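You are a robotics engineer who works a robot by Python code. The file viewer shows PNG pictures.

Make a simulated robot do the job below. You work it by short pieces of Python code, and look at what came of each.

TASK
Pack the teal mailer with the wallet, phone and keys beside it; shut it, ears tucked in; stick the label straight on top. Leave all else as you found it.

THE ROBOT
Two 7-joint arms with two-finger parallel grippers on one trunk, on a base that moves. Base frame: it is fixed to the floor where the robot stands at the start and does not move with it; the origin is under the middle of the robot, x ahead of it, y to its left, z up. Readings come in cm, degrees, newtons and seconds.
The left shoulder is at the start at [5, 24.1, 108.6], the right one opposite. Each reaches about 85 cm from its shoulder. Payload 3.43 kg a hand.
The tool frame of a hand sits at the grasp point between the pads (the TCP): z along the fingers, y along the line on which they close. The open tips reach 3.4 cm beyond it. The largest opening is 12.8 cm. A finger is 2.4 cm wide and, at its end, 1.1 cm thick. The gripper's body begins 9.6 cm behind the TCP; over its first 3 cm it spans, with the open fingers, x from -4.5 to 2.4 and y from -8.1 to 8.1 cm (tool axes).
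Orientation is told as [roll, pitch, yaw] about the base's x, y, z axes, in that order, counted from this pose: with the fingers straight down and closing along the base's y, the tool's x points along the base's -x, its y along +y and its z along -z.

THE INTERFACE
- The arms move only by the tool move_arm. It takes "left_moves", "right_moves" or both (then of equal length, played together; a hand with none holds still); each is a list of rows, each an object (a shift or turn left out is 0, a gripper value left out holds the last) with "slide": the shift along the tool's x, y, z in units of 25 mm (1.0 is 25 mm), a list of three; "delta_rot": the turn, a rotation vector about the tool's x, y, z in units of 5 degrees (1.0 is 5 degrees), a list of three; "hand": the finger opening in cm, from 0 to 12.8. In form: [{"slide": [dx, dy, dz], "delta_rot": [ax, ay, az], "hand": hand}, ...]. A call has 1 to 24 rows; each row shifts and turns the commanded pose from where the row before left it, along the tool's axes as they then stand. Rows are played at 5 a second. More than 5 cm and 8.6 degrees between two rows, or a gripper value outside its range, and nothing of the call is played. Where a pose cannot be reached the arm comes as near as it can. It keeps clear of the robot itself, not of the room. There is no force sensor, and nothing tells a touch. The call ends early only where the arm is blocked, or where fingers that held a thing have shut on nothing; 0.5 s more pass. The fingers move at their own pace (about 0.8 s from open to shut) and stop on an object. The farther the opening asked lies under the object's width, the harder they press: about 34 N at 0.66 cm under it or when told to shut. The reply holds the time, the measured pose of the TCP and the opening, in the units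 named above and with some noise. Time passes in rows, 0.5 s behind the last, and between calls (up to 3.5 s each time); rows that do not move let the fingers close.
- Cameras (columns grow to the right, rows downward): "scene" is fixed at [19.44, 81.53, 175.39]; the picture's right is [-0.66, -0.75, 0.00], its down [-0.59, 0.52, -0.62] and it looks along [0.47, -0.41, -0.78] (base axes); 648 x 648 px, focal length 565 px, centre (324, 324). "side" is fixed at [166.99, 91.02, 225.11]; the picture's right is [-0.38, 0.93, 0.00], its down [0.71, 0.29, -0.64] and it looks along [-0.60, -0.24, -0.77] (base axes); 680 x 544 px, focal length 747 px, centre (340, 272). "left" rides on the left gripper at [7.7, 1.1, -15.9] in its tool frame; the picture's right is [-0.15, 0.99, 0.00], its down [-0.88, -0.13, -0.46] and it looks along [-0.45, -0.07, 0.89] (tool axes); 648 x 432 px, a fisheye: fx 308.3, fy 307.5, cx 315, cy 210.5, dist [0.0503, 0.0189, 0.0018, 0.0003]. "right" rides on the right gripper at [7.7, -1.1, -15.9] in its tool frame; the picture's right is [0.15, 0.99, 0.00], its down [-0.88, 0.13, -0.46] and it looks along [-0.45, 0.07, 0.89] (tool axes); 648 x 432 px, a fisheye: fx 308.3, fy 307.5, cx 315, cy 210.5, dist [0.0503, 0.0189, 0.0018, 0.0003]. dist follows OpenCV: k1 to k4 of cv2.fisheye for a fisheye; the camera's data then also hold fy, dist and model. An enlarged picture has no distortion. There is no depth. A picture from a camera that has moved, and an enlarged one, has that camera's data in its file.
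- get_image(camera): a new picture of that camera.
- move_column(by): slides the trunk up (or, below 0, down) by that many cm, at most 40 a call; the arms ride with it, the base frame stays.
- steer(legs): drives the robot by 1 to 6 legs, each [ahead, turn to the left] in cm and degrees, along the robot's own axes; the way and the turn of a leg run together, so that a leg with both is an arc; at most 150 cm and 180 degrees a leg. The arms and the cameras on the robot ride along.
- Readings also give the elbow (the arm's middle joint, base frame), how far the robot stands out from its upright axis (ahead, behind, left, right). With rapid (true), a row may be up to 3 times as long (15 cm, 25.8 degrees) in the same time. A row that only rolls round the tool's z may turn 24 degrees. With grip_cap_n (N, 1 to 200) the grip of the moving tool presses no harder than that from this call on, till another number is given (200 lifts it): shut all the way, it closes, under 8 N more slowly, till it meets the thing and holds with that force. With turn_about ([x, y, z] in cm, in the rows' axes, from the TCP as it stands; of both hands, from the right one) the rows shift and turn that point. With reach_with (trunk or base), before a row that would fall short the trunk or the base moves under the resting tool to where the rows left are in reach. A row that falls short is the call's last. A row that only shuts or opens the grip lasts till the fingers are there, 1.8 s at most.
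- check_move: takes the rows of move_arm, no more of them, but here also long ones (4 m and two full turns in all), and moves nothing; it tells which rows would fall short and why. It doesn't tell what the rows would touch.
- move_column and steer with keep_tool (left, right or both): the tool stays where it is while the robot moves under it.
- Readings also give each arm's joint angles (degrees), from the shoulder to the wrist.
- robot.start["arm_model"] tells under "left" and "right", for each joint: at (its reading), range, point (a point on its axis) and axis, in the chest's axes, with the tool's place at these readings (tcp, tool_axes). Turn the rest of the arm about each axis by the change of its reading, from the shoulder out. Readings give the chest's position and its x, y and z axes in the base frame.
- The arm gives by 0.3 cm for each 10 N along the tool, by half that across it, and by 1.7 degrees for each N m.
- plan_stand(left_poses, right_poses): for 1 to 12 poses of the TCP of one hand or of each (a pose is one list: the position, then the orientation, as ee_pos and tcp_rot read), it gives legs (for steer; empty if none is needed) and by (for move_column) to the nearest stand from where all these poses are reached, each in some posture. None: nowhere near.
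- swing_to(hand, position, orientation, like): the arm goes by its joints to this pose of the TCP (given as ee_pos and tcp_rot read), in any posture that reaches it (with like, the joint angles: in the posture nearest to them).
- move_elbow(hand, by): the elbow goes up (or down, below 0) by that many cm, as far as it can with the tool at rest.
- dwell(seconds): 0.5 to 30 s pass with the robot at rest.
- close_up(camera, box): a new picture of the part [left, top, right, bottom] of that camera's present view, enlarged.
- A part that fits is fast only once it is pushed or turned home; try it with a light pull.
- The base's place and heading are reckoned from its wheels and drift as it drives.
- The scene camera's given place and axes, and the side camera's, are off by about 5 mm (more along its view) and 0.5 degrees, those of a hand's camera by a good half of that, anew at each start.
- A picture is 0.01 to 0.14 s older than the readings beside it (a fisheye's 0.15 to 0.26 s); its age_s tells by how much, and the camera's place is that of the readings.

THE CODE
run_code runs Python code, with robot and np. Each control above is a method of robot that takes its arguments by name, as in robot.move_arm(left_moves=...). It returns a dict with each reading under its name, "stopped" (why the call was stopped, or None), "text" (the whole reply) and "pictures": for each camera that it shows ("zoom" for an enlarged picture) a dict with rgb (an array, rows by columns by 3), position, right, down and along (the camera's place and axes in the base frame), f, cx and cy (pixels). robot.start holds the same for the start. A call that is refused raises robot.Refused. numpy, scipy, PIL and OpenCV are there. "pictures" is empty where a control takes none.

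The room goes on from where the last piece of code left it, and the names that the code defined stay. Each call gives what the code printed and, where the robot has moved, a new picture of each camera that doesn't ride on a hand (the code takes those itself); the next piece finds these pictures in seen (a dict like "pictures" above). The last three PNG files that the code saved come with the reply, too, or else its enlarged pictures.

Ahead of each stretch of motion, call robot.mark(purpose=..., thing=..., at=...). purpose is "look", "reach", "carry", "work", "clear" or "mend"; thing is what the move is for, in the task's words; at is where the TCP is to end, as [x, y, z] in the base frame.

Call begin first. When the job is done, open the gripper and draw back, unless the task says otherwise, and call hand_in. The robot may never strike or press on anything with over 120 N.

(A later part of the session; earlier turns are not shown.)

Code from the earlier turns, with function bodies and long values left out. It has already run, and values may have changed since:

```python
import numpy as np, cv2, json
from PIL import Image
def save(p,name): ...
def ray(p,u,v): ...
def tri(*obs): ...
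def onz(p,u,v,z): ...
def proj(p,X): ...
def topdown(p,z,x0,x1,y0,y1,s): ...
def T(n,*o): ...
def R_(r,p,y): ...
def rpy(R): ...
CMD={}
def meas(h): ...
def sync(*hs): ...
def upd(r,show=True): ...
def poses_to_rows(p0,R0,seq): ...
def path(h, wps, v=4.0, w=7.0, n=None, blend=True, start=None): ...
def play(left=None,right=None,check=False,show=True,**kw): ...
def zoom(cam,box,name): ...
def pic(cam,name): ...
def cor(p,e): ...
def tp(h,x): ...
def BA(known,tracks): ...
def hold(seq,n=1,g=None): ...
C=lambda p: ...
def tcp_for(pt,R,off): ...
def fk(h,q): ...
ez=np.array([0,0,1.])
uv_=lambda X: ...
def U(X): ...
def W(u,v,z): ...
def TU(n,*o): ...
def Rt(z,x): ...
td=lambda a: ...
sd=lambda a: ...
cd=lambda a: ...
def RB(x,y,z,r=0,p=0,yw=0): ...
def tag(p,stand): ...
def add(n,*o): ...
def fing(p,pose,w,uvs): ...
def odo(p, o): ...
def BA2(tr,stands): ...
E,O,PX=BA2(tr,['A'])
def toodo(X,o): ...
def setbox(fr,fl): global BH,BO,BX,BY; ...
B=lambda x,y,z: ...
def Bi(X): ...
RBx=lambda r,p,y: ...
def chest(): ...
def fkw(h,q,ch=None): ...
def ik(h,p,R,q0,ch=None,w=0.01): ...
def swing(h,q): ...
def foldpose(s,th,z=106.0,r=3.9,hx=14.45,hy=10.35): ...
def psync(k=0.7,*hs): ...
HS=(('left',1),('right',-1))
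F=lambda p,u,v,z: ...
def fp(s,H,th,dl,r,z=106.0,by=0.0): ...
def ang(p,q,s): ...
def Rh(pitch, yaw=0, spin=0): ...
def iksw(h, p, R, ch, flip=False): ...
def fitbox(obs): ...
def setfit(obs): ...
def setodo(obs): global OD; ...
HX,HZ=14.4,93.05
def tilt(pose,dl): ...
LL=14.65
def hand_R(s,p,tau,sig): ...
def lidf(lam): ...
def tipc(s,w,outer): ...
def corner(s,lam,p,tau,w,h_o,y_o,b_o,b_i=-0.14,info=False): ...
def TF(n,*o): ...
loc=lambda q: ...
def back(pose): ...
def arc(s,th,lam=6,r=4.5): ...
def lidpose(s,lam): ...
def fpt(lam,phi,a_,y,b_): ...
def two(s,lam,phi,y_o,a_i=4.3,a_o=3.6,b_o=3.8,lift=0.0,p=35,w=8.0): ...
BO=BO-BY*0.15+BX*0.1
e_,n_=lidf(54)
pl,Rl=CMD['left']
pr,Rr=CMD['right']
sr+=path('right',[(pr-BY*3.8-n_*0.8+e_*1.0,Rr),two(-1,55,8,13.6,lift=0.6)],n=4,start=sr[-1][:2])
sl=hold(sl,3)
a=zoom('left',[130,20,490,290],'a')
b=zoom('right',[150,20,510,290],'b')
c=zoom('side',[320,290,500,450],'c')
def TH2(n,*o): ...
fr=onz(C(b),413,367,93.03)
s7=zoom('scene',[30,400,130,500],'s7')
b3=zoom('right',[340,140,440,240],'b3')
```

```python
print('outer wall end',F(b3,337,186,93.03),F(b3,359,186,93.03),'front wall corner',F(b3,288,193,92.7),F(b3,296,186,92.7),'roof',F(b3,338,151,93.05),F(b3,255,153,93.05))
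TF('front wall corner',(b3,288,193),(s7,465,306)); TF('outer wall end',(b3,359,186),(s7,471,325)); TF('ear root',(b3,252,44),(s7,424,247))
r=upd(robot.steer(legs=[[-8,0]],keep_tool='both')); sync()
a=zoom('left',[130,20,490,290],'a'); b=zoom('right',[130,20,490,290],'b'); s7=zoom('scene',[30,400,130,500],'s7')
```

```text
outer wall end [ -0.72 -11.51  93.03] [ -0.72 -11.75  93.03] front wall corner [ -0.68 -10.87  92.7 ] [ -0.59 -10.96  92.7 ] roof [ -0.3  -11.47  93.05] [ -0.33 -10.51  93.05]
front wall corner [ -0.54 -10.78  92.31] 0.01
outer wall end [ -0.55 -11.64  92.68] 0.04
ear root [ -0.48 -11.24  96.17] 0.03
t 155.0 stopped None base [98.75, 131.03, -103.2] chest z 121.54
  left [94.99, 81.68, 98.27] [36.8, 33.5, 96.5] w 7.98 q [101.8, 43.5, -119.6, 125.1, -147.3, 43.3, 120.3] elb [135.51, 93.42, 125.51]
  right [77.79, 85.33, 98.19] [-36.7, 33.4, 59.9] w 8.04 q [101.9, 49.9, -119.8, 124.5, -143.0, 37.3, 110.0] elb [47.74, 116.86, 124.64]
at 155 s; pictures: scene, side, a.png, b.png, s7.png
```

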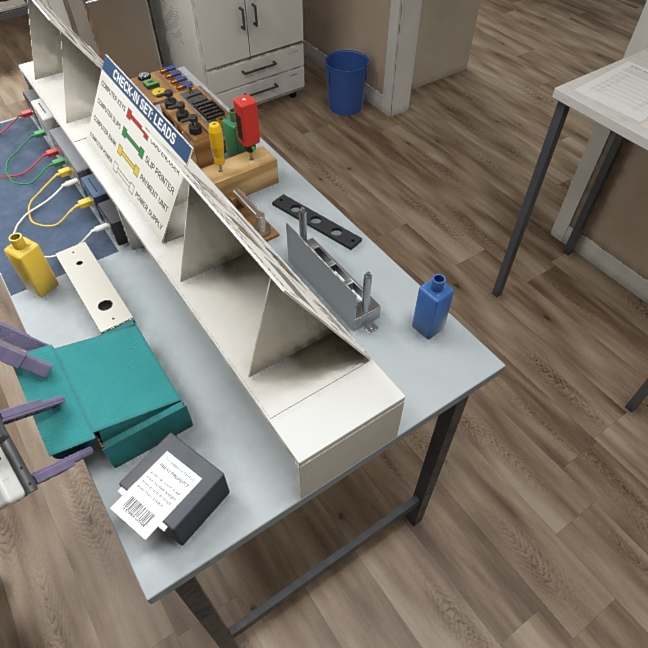

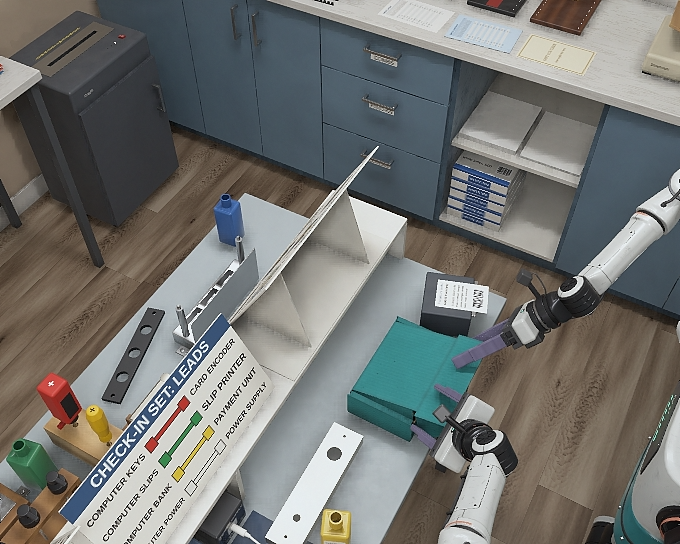

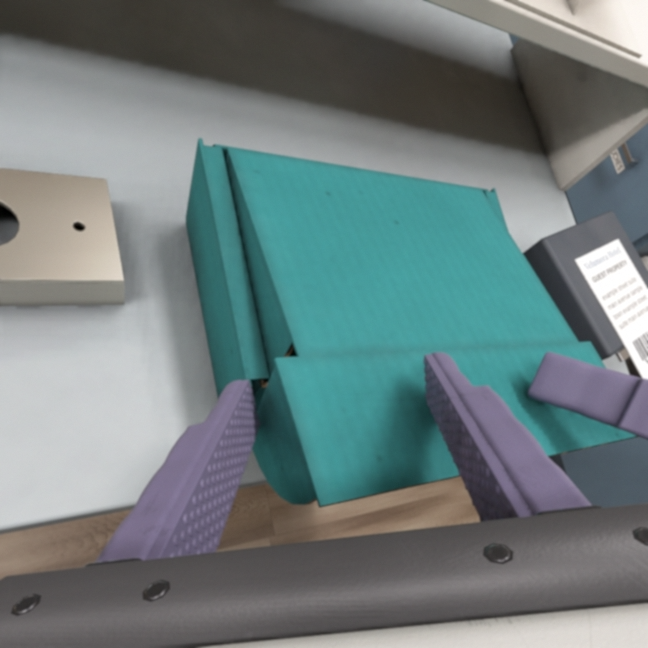

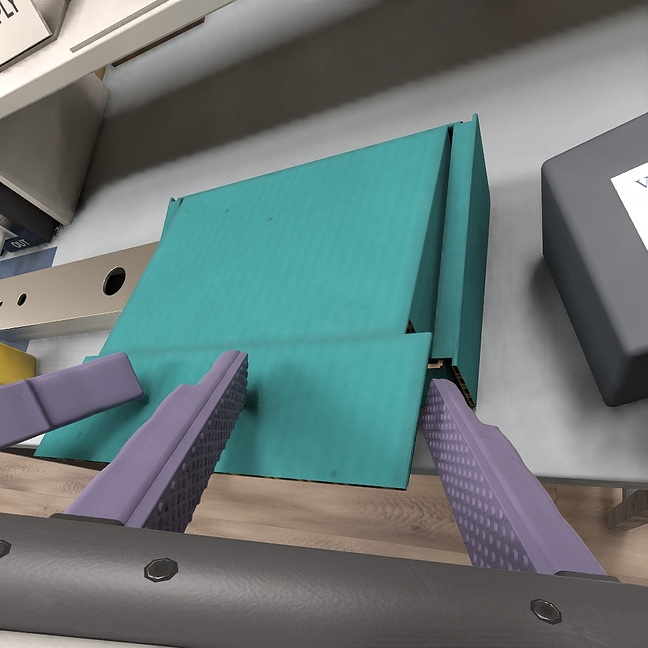

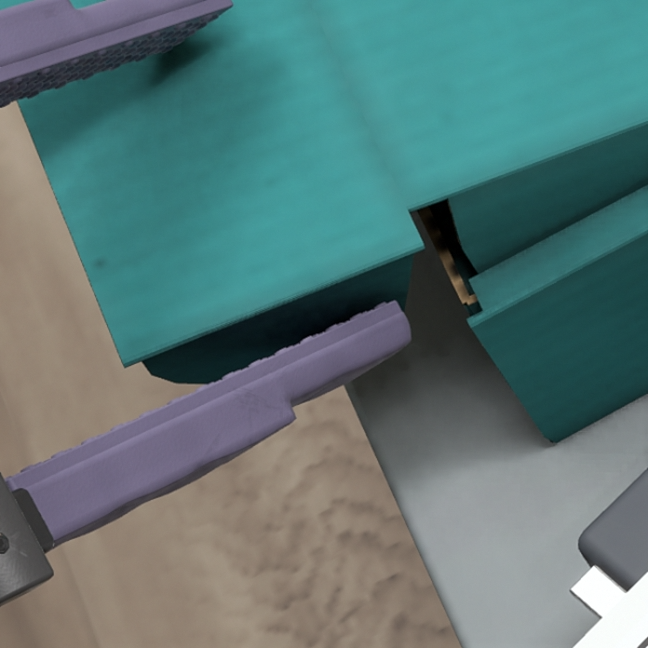

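```python
bl=TH2('back L',(a,200,139),(b,171,197)); br=TH2('back R',(a,495,189),(b,477,114))
rl=TH2('flap root L',(a,276,358),(b,84,357)); rr=TH2('flap root R',(a,590,342),(b,432,332)); TH2('flap end L',(a,321,506),(b,33,456))
print('front R',F(b,457,365,92.9),'bottom R',F(b,476,408,85.95))
setfit([((14.55,11.25),bl),((14.55,-11.25),br),((0.15,10.85),rl),((0.15,-10.85),rr),((0,-11.3),onz(C(b),457,365,92.9))])
setodo([(onz(C(b),611,179,93.36),PX['lTL']),(onz(C(a),79,226,88.63),PX['hole'])])
for h,s in HS: print(h,'outer',Bi(tp(h,tipc(s,8.0,1))),'inner',Bi(tp(h,tipc(s,8.0,0))))
def virt(p,h,pose):
    q=C(p); p0,R0=meas(h); T_=pose[1]@R0.T; q=dict(q); q['position']=pose[0]+T_@(q['position']-p0)
    for k in('right','down','along'): q[k]=T_@q[k]
    return q
tiles=[]
for kw in [dict(a_i=4.3,a_o=3.6,b_o=3.8,p=35),dict(a_i=4.6,a_o=4.5,b_o=3.6,p=25),dict(a_i=4.6,a_o=4.3,b_o=3.8,p=12),dict(a_i=4.0,a_o=4.3,b_o=3.8,p=35),dict(a_i=4.5,a_o=4.3,b_o=3.8,p=0),dict(a_i=5,a_o=3.6,b_o=4.7,p=15)]:
    pose=two(-1,90,7,10.9,**kw); q=virt(b,'right',pose); im=np.zeros((648,648,3),'u1')
    def poly(pts,col,fill=True):
        u=np.array([(proj(q,X)-(330,280))*2.7 for X in pts]).astype('i4'); cv2.fillPoly(im,[cv2.convexHull(u)],col) if fill else cv2.polylines(im,[u],True,col,1)
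    poly([B(0,-11.3,86),B(0,-11.06,86),B(0,-11.06,93),B(0,-11.3,93)],(200,150,80)); poly([B(0,-10.55,86),B(0,0,86),B(0,0,92.7),B(0,-10.55,92.7)],(0,70,70))
    poly([fpt(90,7,a_,-10.89,b_) for a_,b_ in [(.3,0),(.9,6.4),(3,5.6),(5,4),(6.6,0)]],(0,160,150))
    poly([pose[0]+pose[1]@np.array([x,y,z]) for x in(-1.2,1.2) for y in(4,5.1) for z in(3.4,-3)],(140,110,170))
    print(kw,'cam',Bi(q['position']),'x',(pose[1][:,0]@np.stack([BX,BY,ez],1)).round(2)); tiles.append(cv2.resize(im,(324,324)))
Image.fromarray(np.vstack([np.hstack(tiles[:3]),np.hstack(tiles[3:])])).save('v.png')
```

```text
back L [13.01 11.34 93.2 ] 0.07
back R [ 14.22 -11.1   93.08] 0.14
flap root L [-1.47 10.22 96.74] 0.16
flap root R [ -0.26 -11.43  96.55] 0.18
flap end L [-8.01  9.81 98.07] 0.14
front R [ -0.42 -11.81  92.9 ] bottom R [ -0.44 -11.73  85.95]
fit res 0.08
BO [84.96 79.77  0.  ] BH -98.99
fit res 0.12
OD [ 0.19 -0.34  2.36]
left outer [-2.   11.22 93.34] inner [-2.84  4.34 97.34]
right outer [-3.1  -9.7  93.26] inner [-3.24 -2.77 97.25]
{'a_i': 4.3, 'a_o': 3.6, 'b_o': 3.8, 'p': 35} cam [ -8.02 -16.82 108.72] x [ 0.81 -0.18  0.56]
{'a_i': 4.6, 'a_o': 4.5, 'b_o': 3.6, 'p': 25} cam [ -5.24 -16.03 109.54] x [ 0.9  -0.15  0.42]
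{'a_i': 4.6, 'a_o': 4.3, 'b_o': 3.8, 'p': 12} cam [  0.31 -15.84 108.96] x [ 0.98 -0.01  0.21]
{'a_i': 4.0, 'a_o': 4.3, 'b_o': 3.8, 'p': 35} cam [ -9.18 -16.48 108.62] x [ 0.78 -0.29  0.55]
{'a_i': 4.5, 'a_o': 4.3, 'b_o': 3.8, 'p': 0} cam [  4.87 -14.76 107.66] x [1.  0.1 0. ]
{'a_i': 5, 'a_o': 3.6, 'b_o': 4.7, 'p': 15} cam [  1.14 -17.65 107.62] x [0.96 0.11 0.26]
at 155 s; pictures: v.png
```

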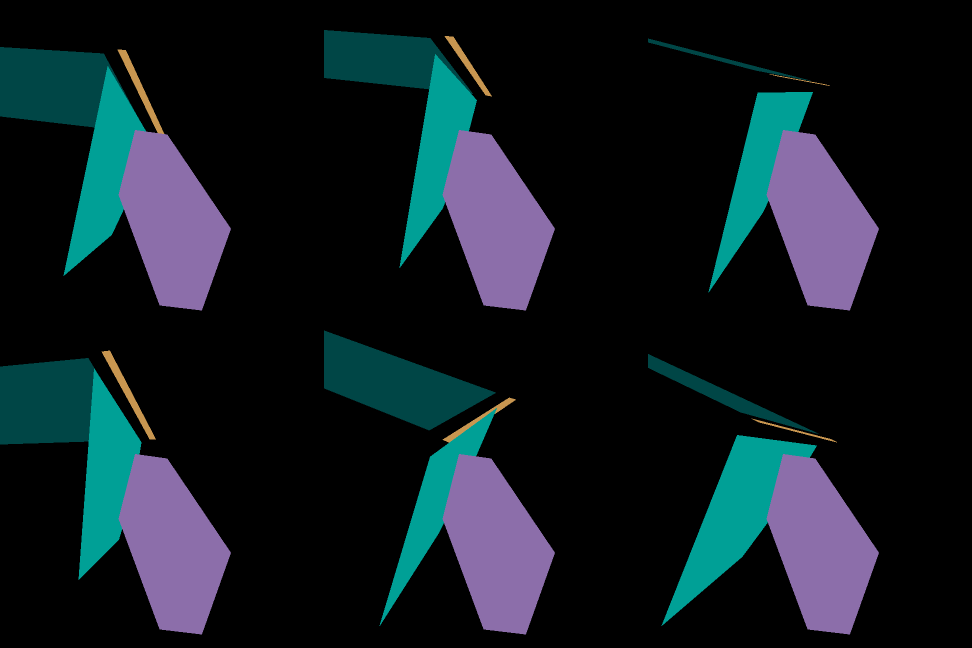

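```python
AI={1:3.2,-1:3.5}
def ep(s,lam,phi,y): return two(s,lam,phi,y,a_i=AI[s],a_o=4.2,b_o=3.7,p=20)
for h,s in HS:
    pose=ep(s,90,7,10.9); print((pose[1][:,2]@np.stack([BX,BY,ez],1)).round(2),Bi(virt(a if s>0 else b,h,pose)['position']))
sq={h:hold(path(h,[ep(s,82,2.3,10.8),ep(s,90,3.5,10.8)],v=1.0,w=4),1) for h,s in HS}
r=play(**sq,check=True)
def look():
    global a,b
    a=zoom('left',[205,110,305,210],'a'); b=zoom('right',[335,110,435,210],'b')
    for h,s in HS: print(h,'outer',Bi(tp(h,tipc(s,8.0,1))),'inner',Bi(tp(h,tipc(s,8.0,0))))
if 'every row' in r['text']:
    r=play(**sq); look(); s7=zoom('scene',[40,400,140,500],'s7')
```

```text
[ 0.41 -0.42 -0.81] [ -3.38  16.74 109.92]
[ 0.4   0.44 -0.81] [ -3.48 -16.55 109.36]
every row is in reach
t 157.2 stopped None base [98.76, 131.04, -103.2] chest z 121.44
  left [94.55, 82.52, 94.18] [31.1, 19.3, 98.4] w 7.99 q [103.0, 37.5, -121.4, 117.2, -125.3, 39.7, 115.1] elb [132.83, 92.71, 126.21]
  right [76.76, 85.59, 94.26] [-30.8, 19.3, 65.9] w 8.04 q [105.3, 45.6, -124.7, 113.0, -105.0, 30.0, 80.8] elb [48.81, 115.26, 126.22]
  err left [-0.    0.02 -0.01] [-0.2  0.1 -0.1]
  err right [0.06 0.18 0.07] [ 0.1  0.1 -0.1]
left outer [-4.22 10.79 89.09] inner [-3.48  3.85 92.99]
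right outer [ -4.41 -10.78  89.17] inner [-3.93 -3.79 93.04]
at 157 s; pictures: scene, side, a.png, b.png, s7.png
```

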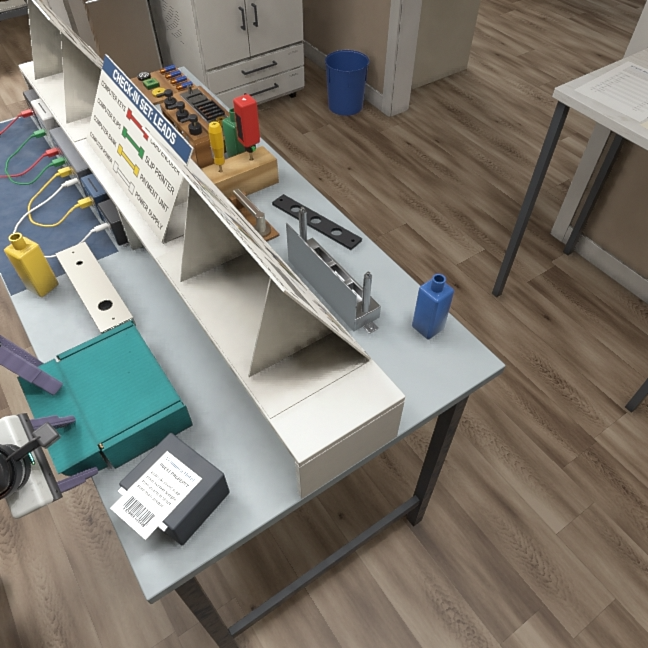

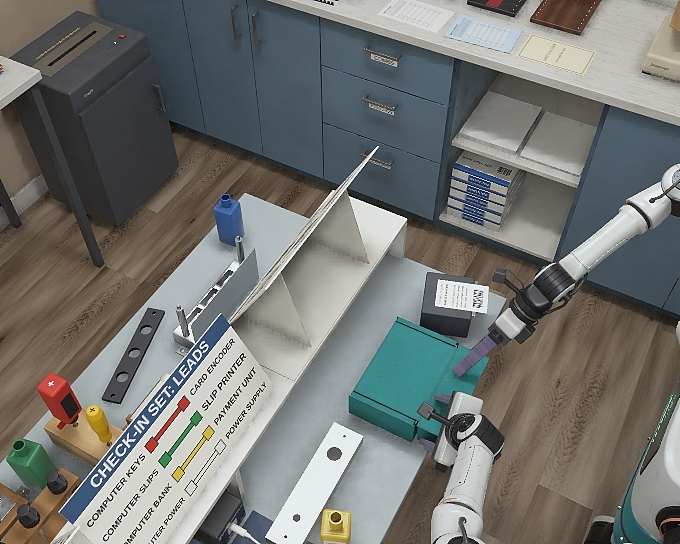

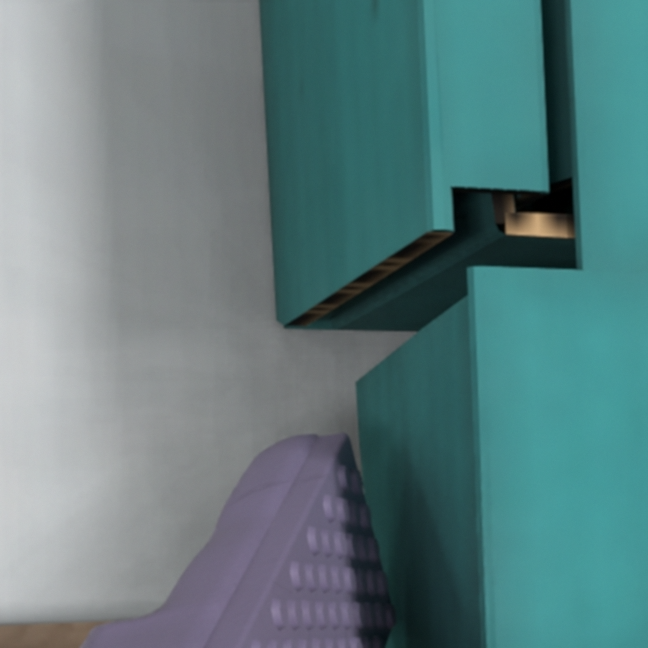

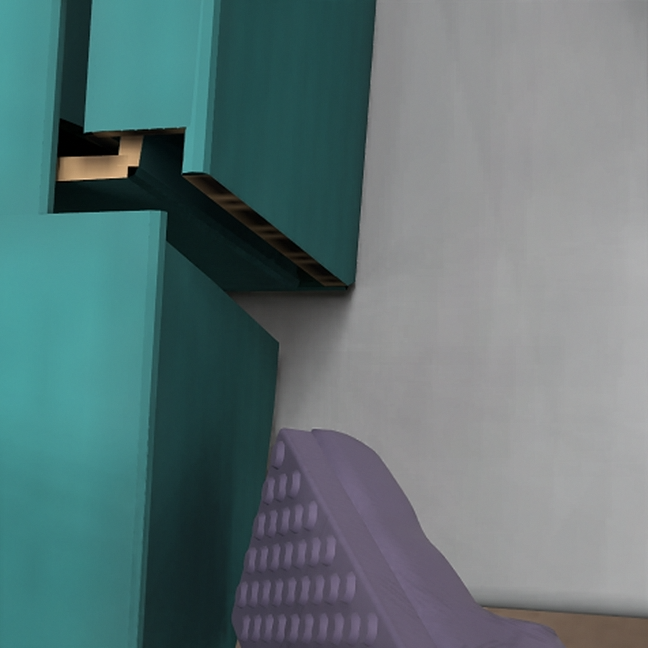

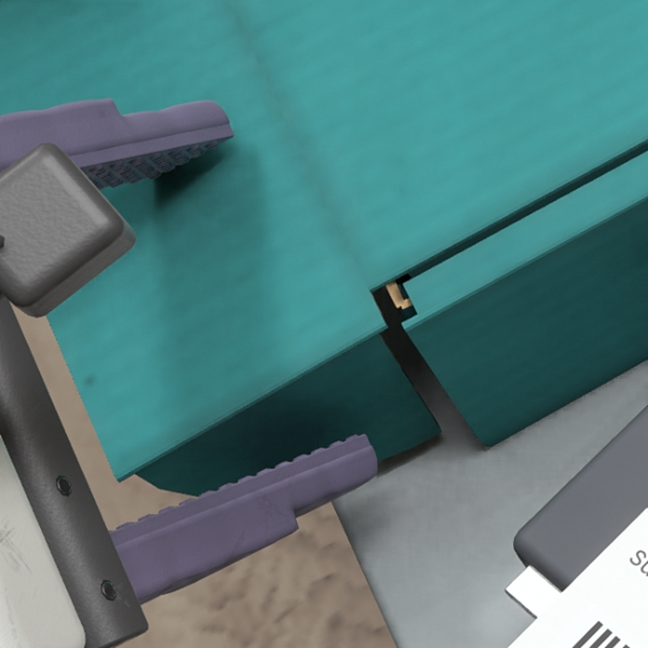

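```python
t1=TF('top corner',(b,205,175),(s7,404,328)); t2_=TF('bottom',(b,353,289),(s7,486,447)); t3=TF('tip',(b,279,344),(s7,441,434)); t4=TF('flap corner',(b,166,212),(s7,388,328)); t5=TF('fw',(b,127,179),(s7,397,309))
print('len',np.linalg.norm(t3-t4))
def earrep(p,s,top,bot,tip,zt=86.72):
    T_=F(p,*top,92.92);Bt=F(p,*bot,86.05);w=Bt+(T_-Bt)*0.1; e=F(p,*tip,zt)
    print('side',s,'wall top',T_,'bot',Bt,'tip gap X %.2f'%(e[0]-w[0]),'outer face y %.2f (aim 10.91)'%(11.3+s*(e[1]-w[1])))
earrep(a,1,(432,231),(279,324),(357,382)); earrep(b,-1,(205,175),(354,287),(279,344))
```

```text
top corner [ -0.14 -11.09  92.52] 0.04
bottom [ -0.09 -11.12  85.65] 0.04
tip [ -0.89 -10.31  86.04] 0.02
flap corner [ -0.46 -10.69  92.27] 0.0
fw [-9.00e-02 -1.02e+01  9.21e+01] 0.0
len 6.2556934068095025
side 1 wall top [-0.26 10.99 92.92] bot [-0.17 10.94 86.05] tip gap X -0.80 outer face y 10.47 (aim 10.91)
side -1 wall top [ -0.26 -11.25  92.92] bot [ -0.17 -11.23  86.05] tip gap X -0.81 outer face y 10.57 (aim 10.91)
at 157 s; pictures: none, as the robot has not moved
```

```python
def nudge(dl,dr,n=1,hl=1):
    sq={}
    for h,d in (('left',dl),('right',dr)):
        if d is not None: sq[h]=hold(path(h,[(CMD[h][0]+BX*d[0]+BY*d[1]+ez*d[2],)],n=n),hl)
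    return play(**sq,show=False)
r=nudge((0,0.3,-0.15),(0,-0.25,-0.15)); look()
```

```text
err left [-0.34 -0.03  0.07] [-0.3  0.4 -0.3]
  err right [-0.06  0.08  0.17] [ 0.   0.1 -0.1]
left outer [-4.09 10.74 89.01] inner [-3.39  3.81 92.95]
right outer [ -4.29 -11.13  89.12] inner [-3.81 -4.14 92.99]
at 158 s; pictures: scene, side, a.png, b.png
```

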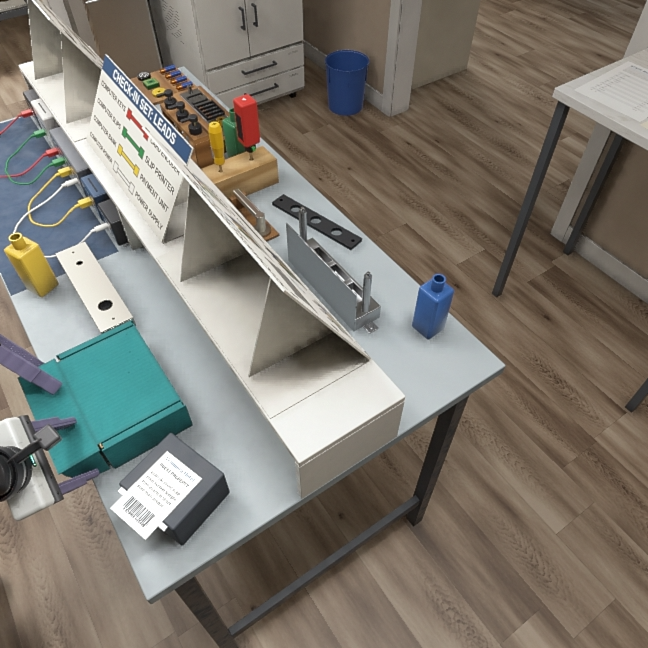

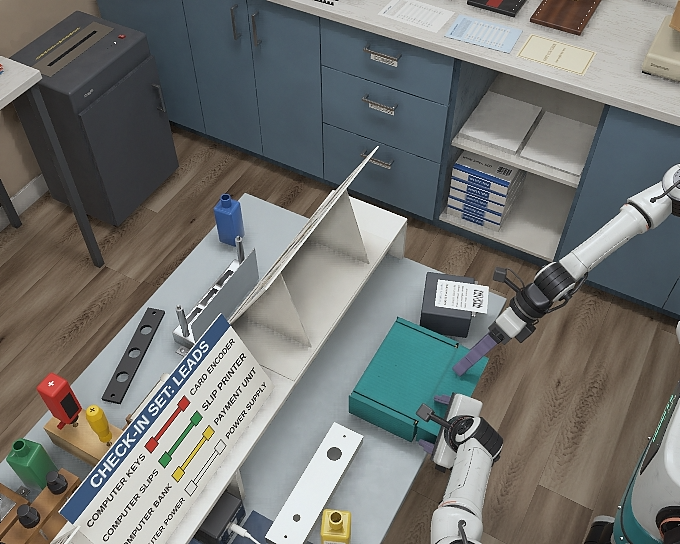

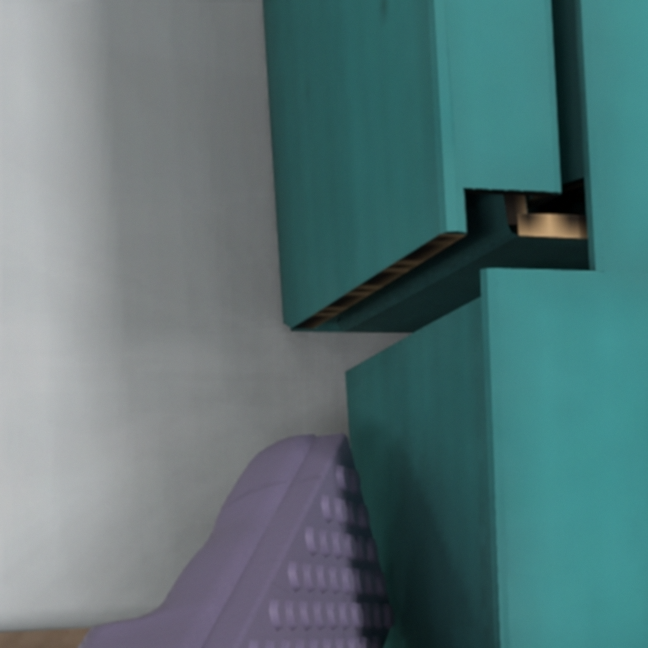

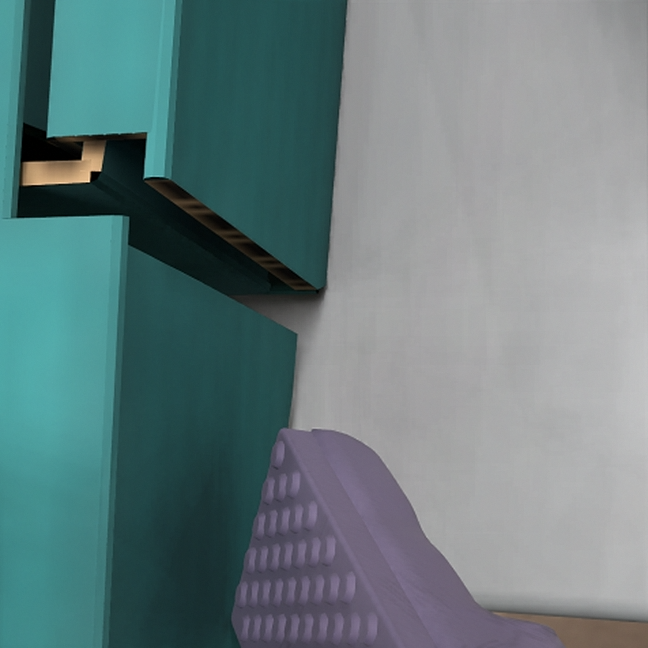

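```python
earrep(a,1,(445,233),(284,327),(346,372),86.45); earrep(b,-1,(166,178),(326,288),(297,334),86.45)
```

```text
side 1 wall top [-0.25 11.11 92.92] bot [-0.15 11.1  86.05] tip gap X -0.61 outer face y 10.62 (aim 10.91)
side -1 wall top [ -0.22 -11.17  92.92] bot [ -0.11 -11.16  86.05] tip gap X -0.64 outer face y 11.07 (aim 10.91)
at 158 s; pictures: none, as the robot has not moved
```

```python
r=nudge((0,0.14,-0.2),(0,0.14,-0.2)); look()
```

```text
err left [-0.29  0.03  0.08] [-0.2  0.5 -0.3]
  err right [-0.08  0.19  0.13] [ 0.1  0.1 -0.1]
left outer [-4.17 10.91 88.81] inner [-3.46  3.99 92.77]
right outer [ -4.4  -11.03  88.88] inner [-3.92 -4.04 92.75]
at 158 s; pictures: scene, side, a.png, b.png
```

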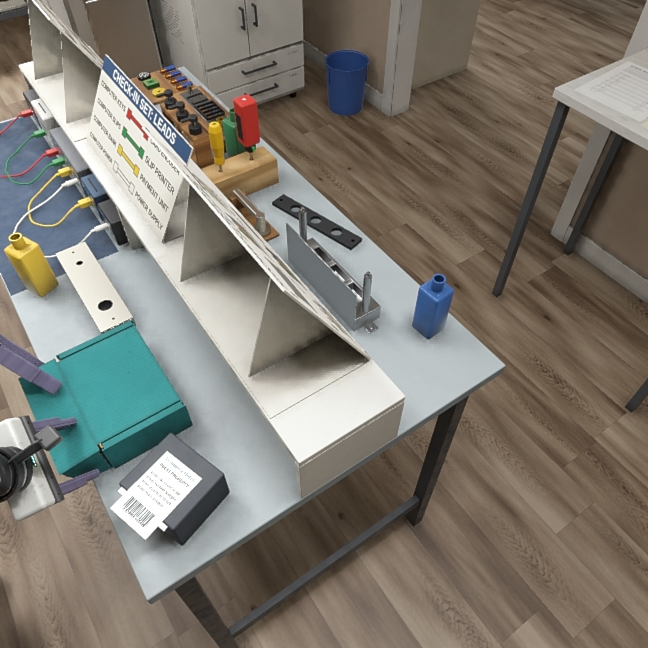

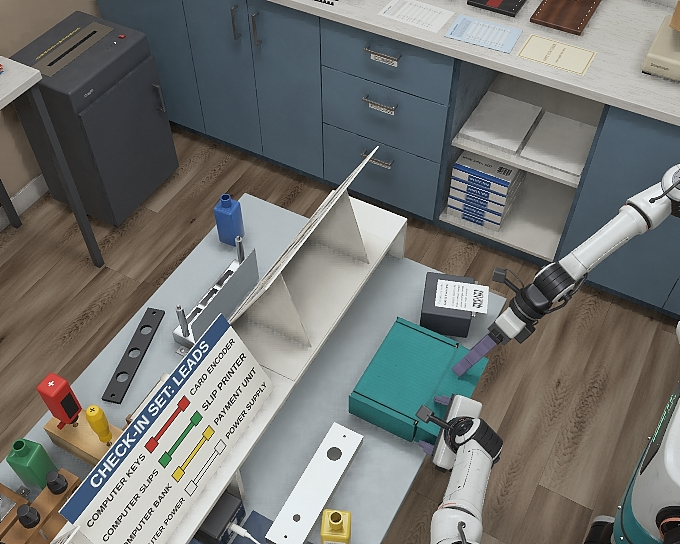

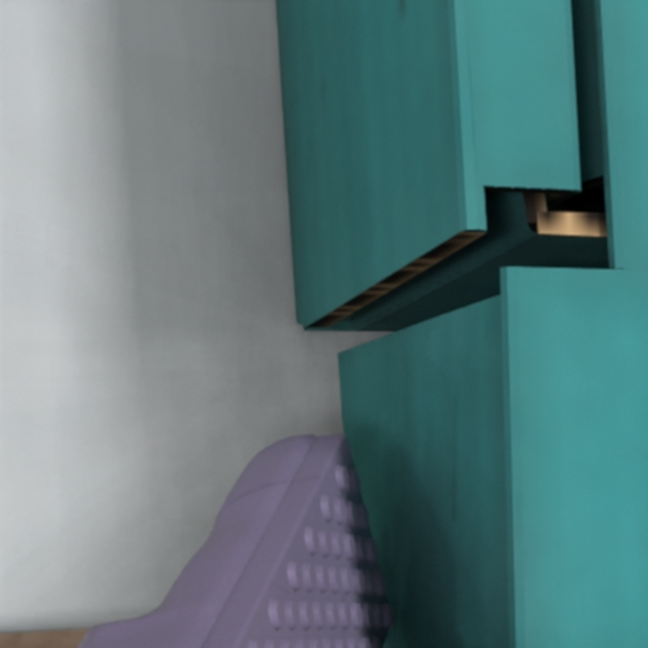

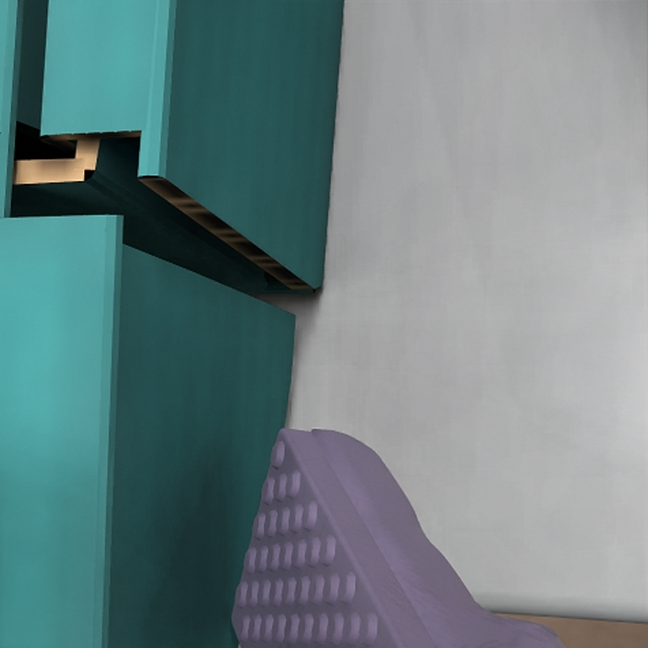

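```python
earrep(a,1,(465,230),(297,325),(339,353),86.45); earrep(b,-1,(160,177),(322,288),(296,316),86.45)
r=nudge((0,0,-0.06),(0,0.17,-0.06)); look()
```

```text
side 1 wall top [-0.31 11.14 92.92] bot [-0.23 11.11 86.05] tip gap X -0.39 outer face y 10.87 (aim 10.91)
side -1 wall top [ -0.13 -11.04  92.92] bot [-2.000e-02 -1.103e+01  8.605e+01] tip gap X -0.40 outer face y 11.09 (aim 10.91)
  err left [-0.24  0.02  0.07] [-0.2  0.6 -0.4]
  err right [-0.08 -0.01  0.28] [-0.   0.  -0.2]
left outer [-4.16 10.95 88.74] inner [-3.46  4.04 92.71]
right outer [ -4.19 -10.82  88.97] inner [-3.71 -3.83 92.85]
at 159 s; pictures: scene, side, a.png, b.png
```

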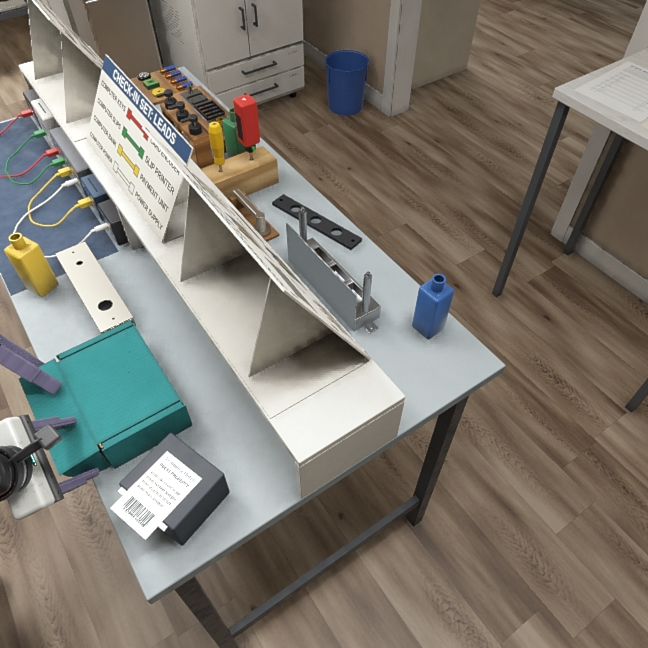

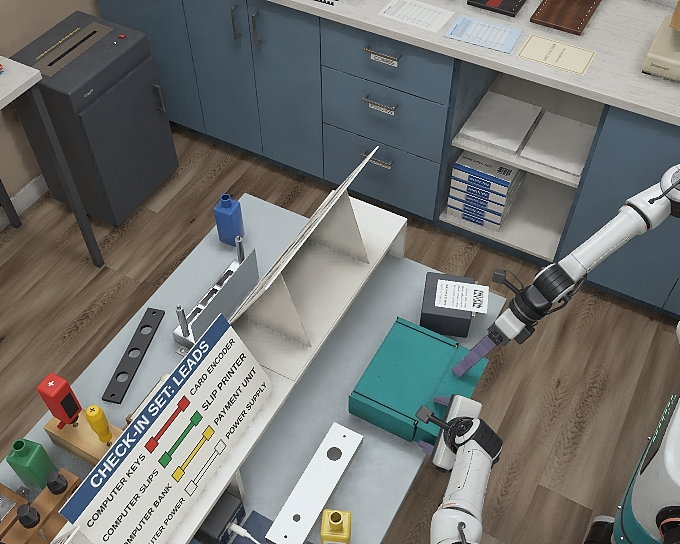

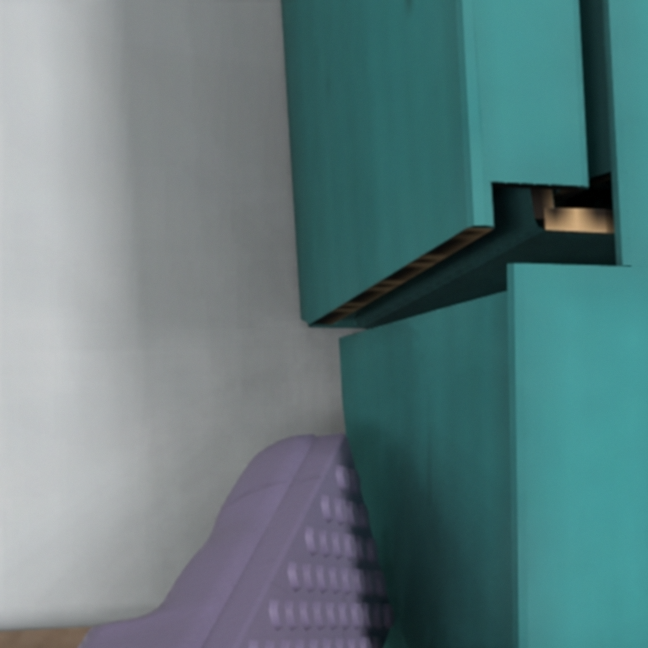

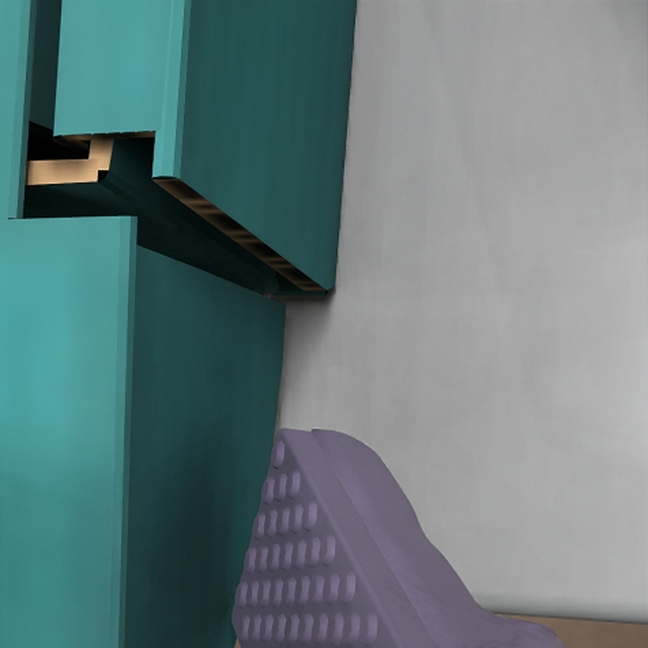

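```python
earrep(a,1,(472,226),(302,322),(340,339),86.45); earrep(b,-1,(174,178),(335,290),(287,305),86.45)
robot.mark(purpose='work',thing='teal mailer: tuck the ears in',at=B(-2,0,90).round(1).tolist())
r=nudge((0.05,-0.02,-0.45),(0.05,0,-0.45),n=2); look(); s7=zoom('scene',[40,400,140,500],'s7')
```

```text
side 1 wall top [-0.28 11.13 92.92] bot [-0.19 11.1  86.05] tip gap X -0.26 outer face y 10.92 (aim 10.91)
side -1 wall top [ -0.29 -11.18  92.92] bot [ -0.19 -11.17  86.05] tip gap X -0.25 outer face y 10.81 (aim 10.91)
  err left [-0.14  0.28  0.36] [-0.5  0.9 -0.4]
  err right [-0.17  0.17  0.3 ] [-0.2 -0.2  0.1]
left outer [-4.35 10.97 88.57] inner [-3.68  4.07 92.57]
right outer [ -4.28 -10.91  88.53] inner [-3.85 -3.95 92.44]
at 160 s; pictures: scene, side, a.png, b.png, s7.png
```

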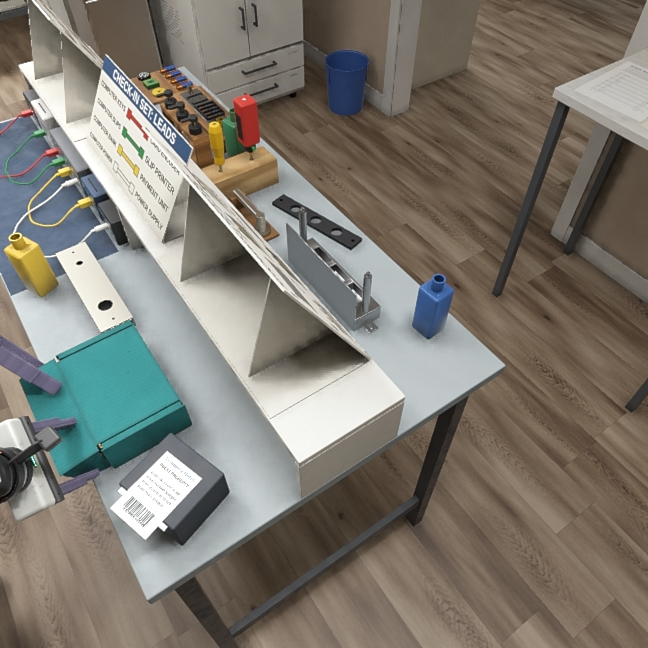

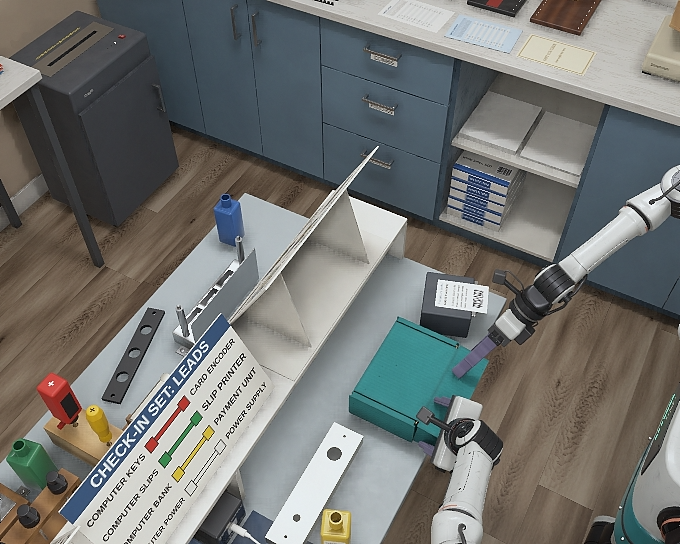

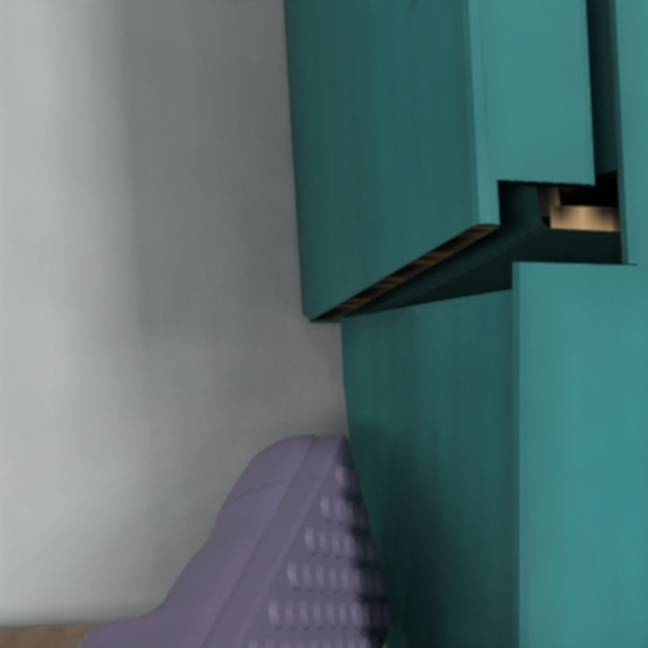

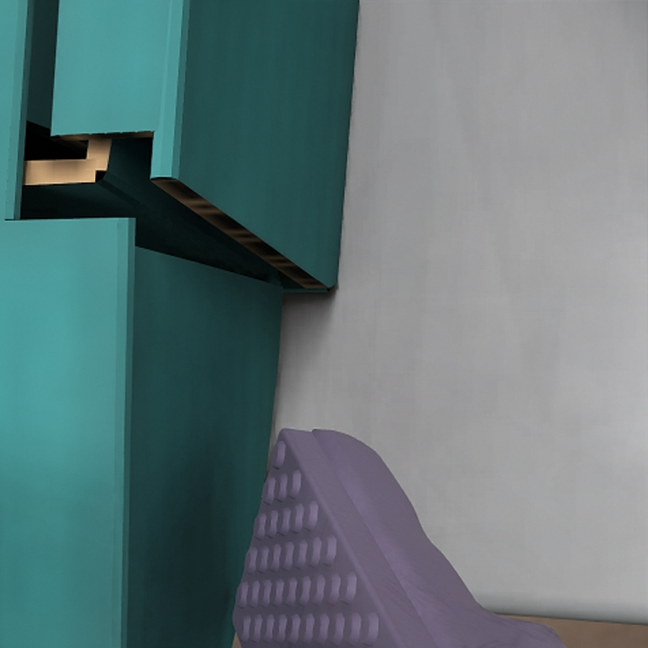

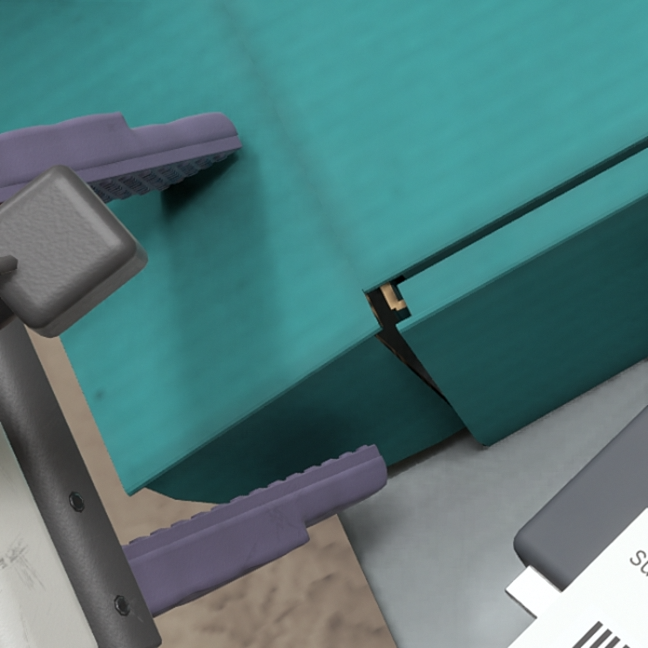

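```python
earrep(a,1,(478,224),(304,316),(341,319),86.45); earrep(b,-1,(172,179),(338,288),(282,284),86.45)
r=nudge((0,0,0.22),(0,-0.14,0.22)); look()
```

```text
side 1 wall top [-0.47 11.08 92.92] bot [-0.3  11.05 86.05] tip gap X -0.07 outer face y 10.92 (aim 10.91)
side -1 wall top [ -0.29 -11.16  92.92] bot [ -0.12 -11.15  86.05] tip gap X -0.00 outer face y 10.71 (aim 10.91)
  err left [-0.25  0.05  0.11] [-0.3  0.8 -0.3]
  err right [0.03 0.09 0.18] [-0.  -0.5  0.1]
left outer [-4.13 10.9  88.54] inner [-3.43  4.   92.53]
right outer [ -4.26 -10.82  88.63] inner [-3.81 -3.87 92.56]
at 160 s; pictures: scene, side, a.png, b.png
```

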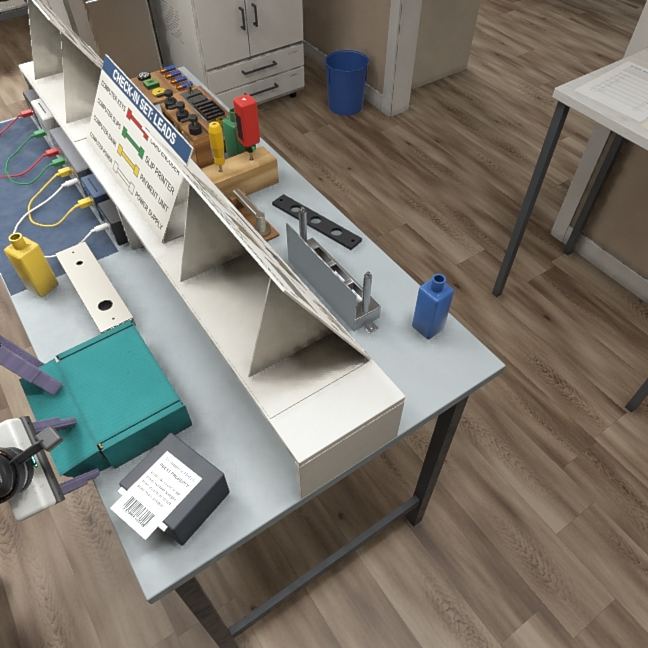

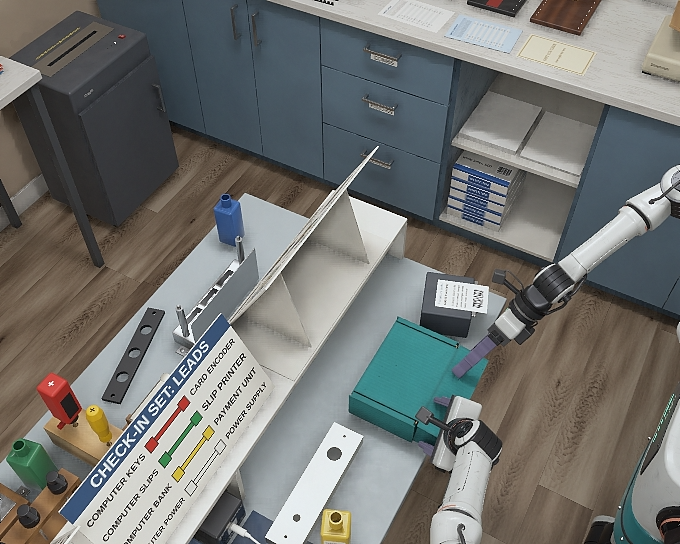

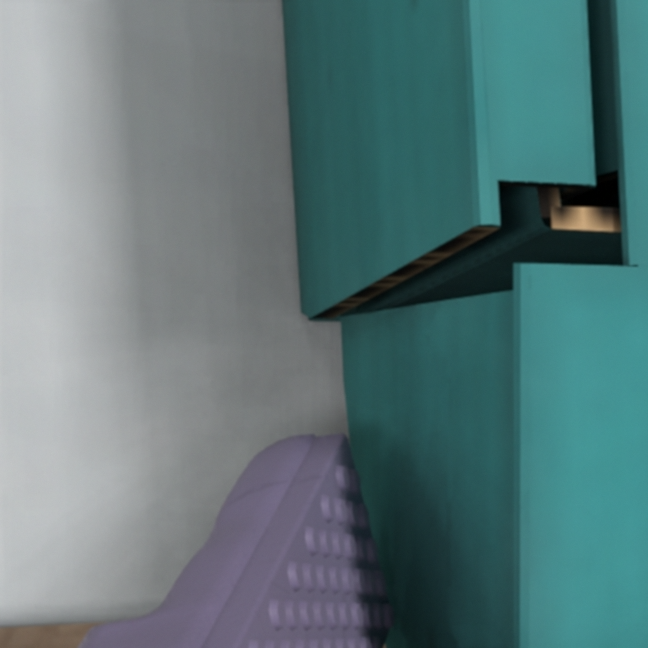

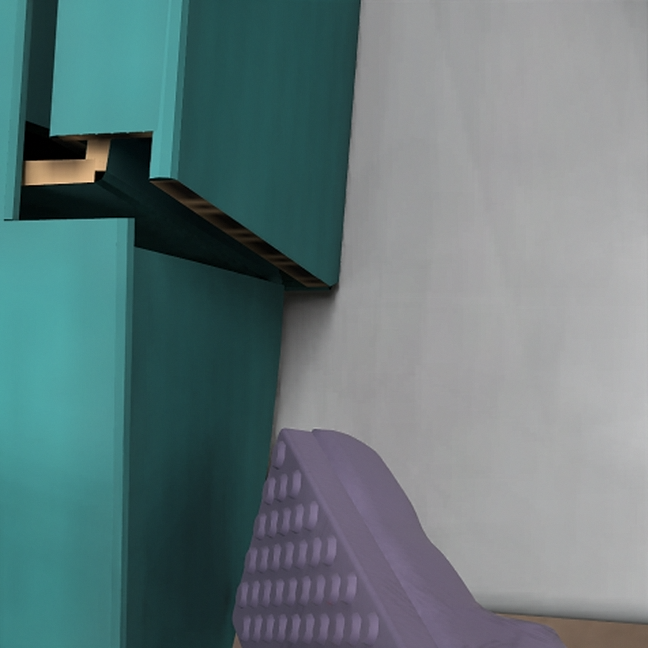

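```python
r=nudge((0,0,0.04),(0,-0.1,0.2)); look()
```

```text
err left [-0.26  0.02  0.1 ] [-0.3  0.7 -0.2]
  err right [-0.16 -0.    0.09] [-0.1 -0.2  0. ]
left outer [-4.1  10.9  88.58] inner [-3.39  4.   92.56]
right outer [ -4.13 -11.12  88.74] inner [-3.67 -4.15 92.65]
at 161 s; pictures: scene, side, a.png, b.png
```

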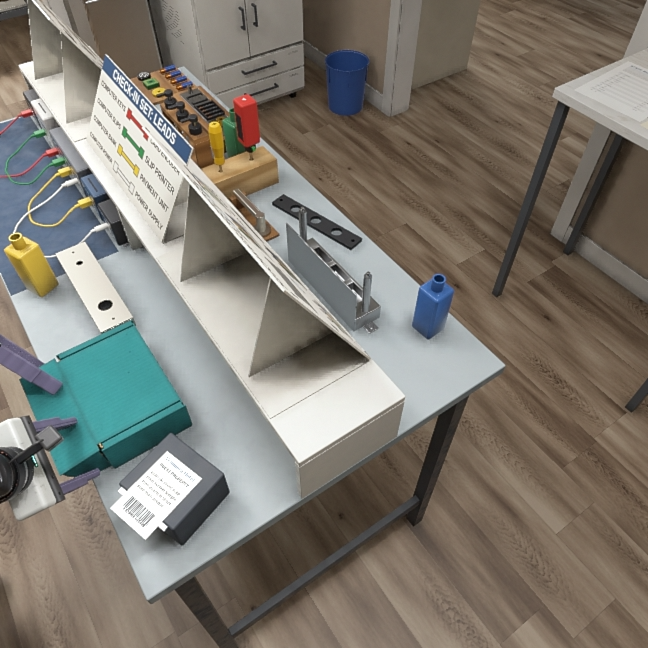

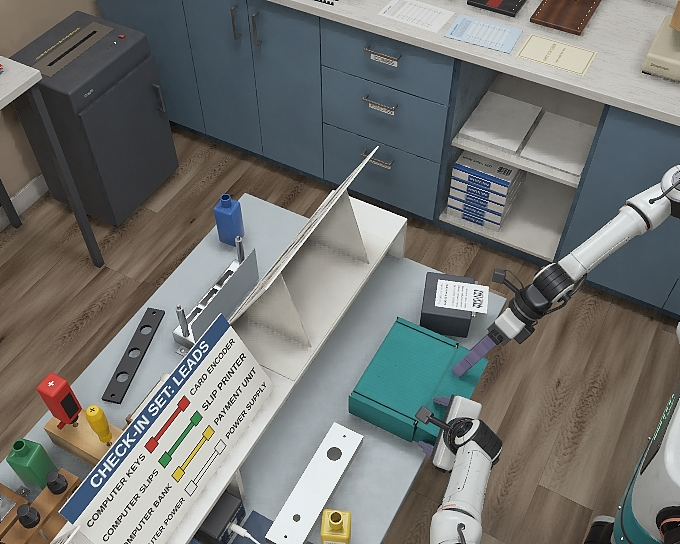

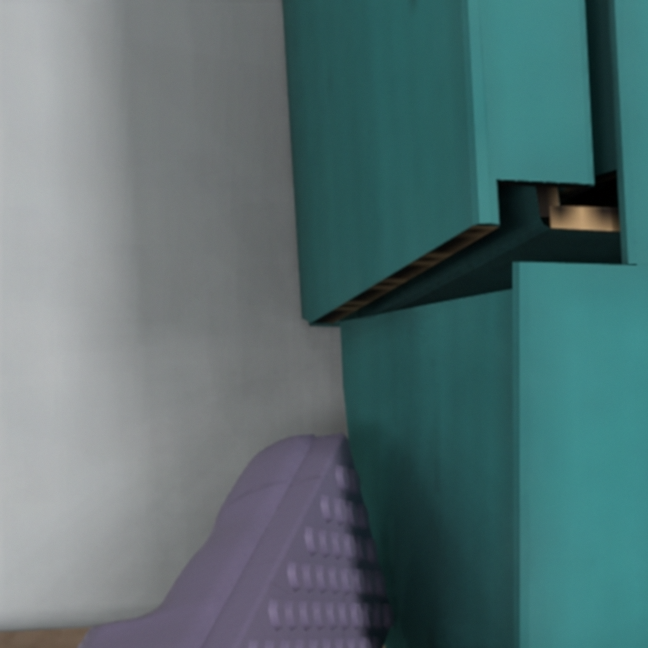

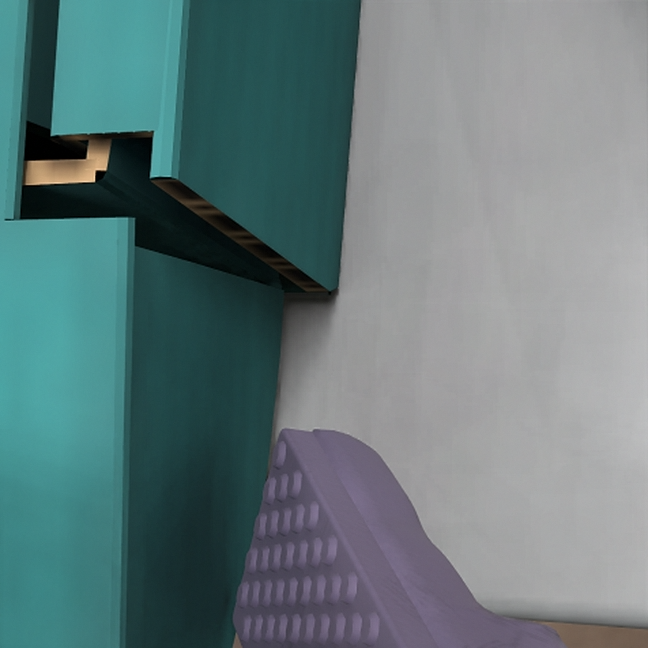

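```python
r=nudge(None,(0,-0.04,0.17)); look()
```

```text
err right [-0.06 -0.11 -0.07] [ 0.1 -0.  -0.1]
left outer [-4.09 10.9  88.58] inner [-3.39  4.   92.56]
right outer [ -4.06 -11.06  88.76] inner [-3.58 -4.07 92.64]
at 161 s; pictures: scene, side, a.png, b.png
```

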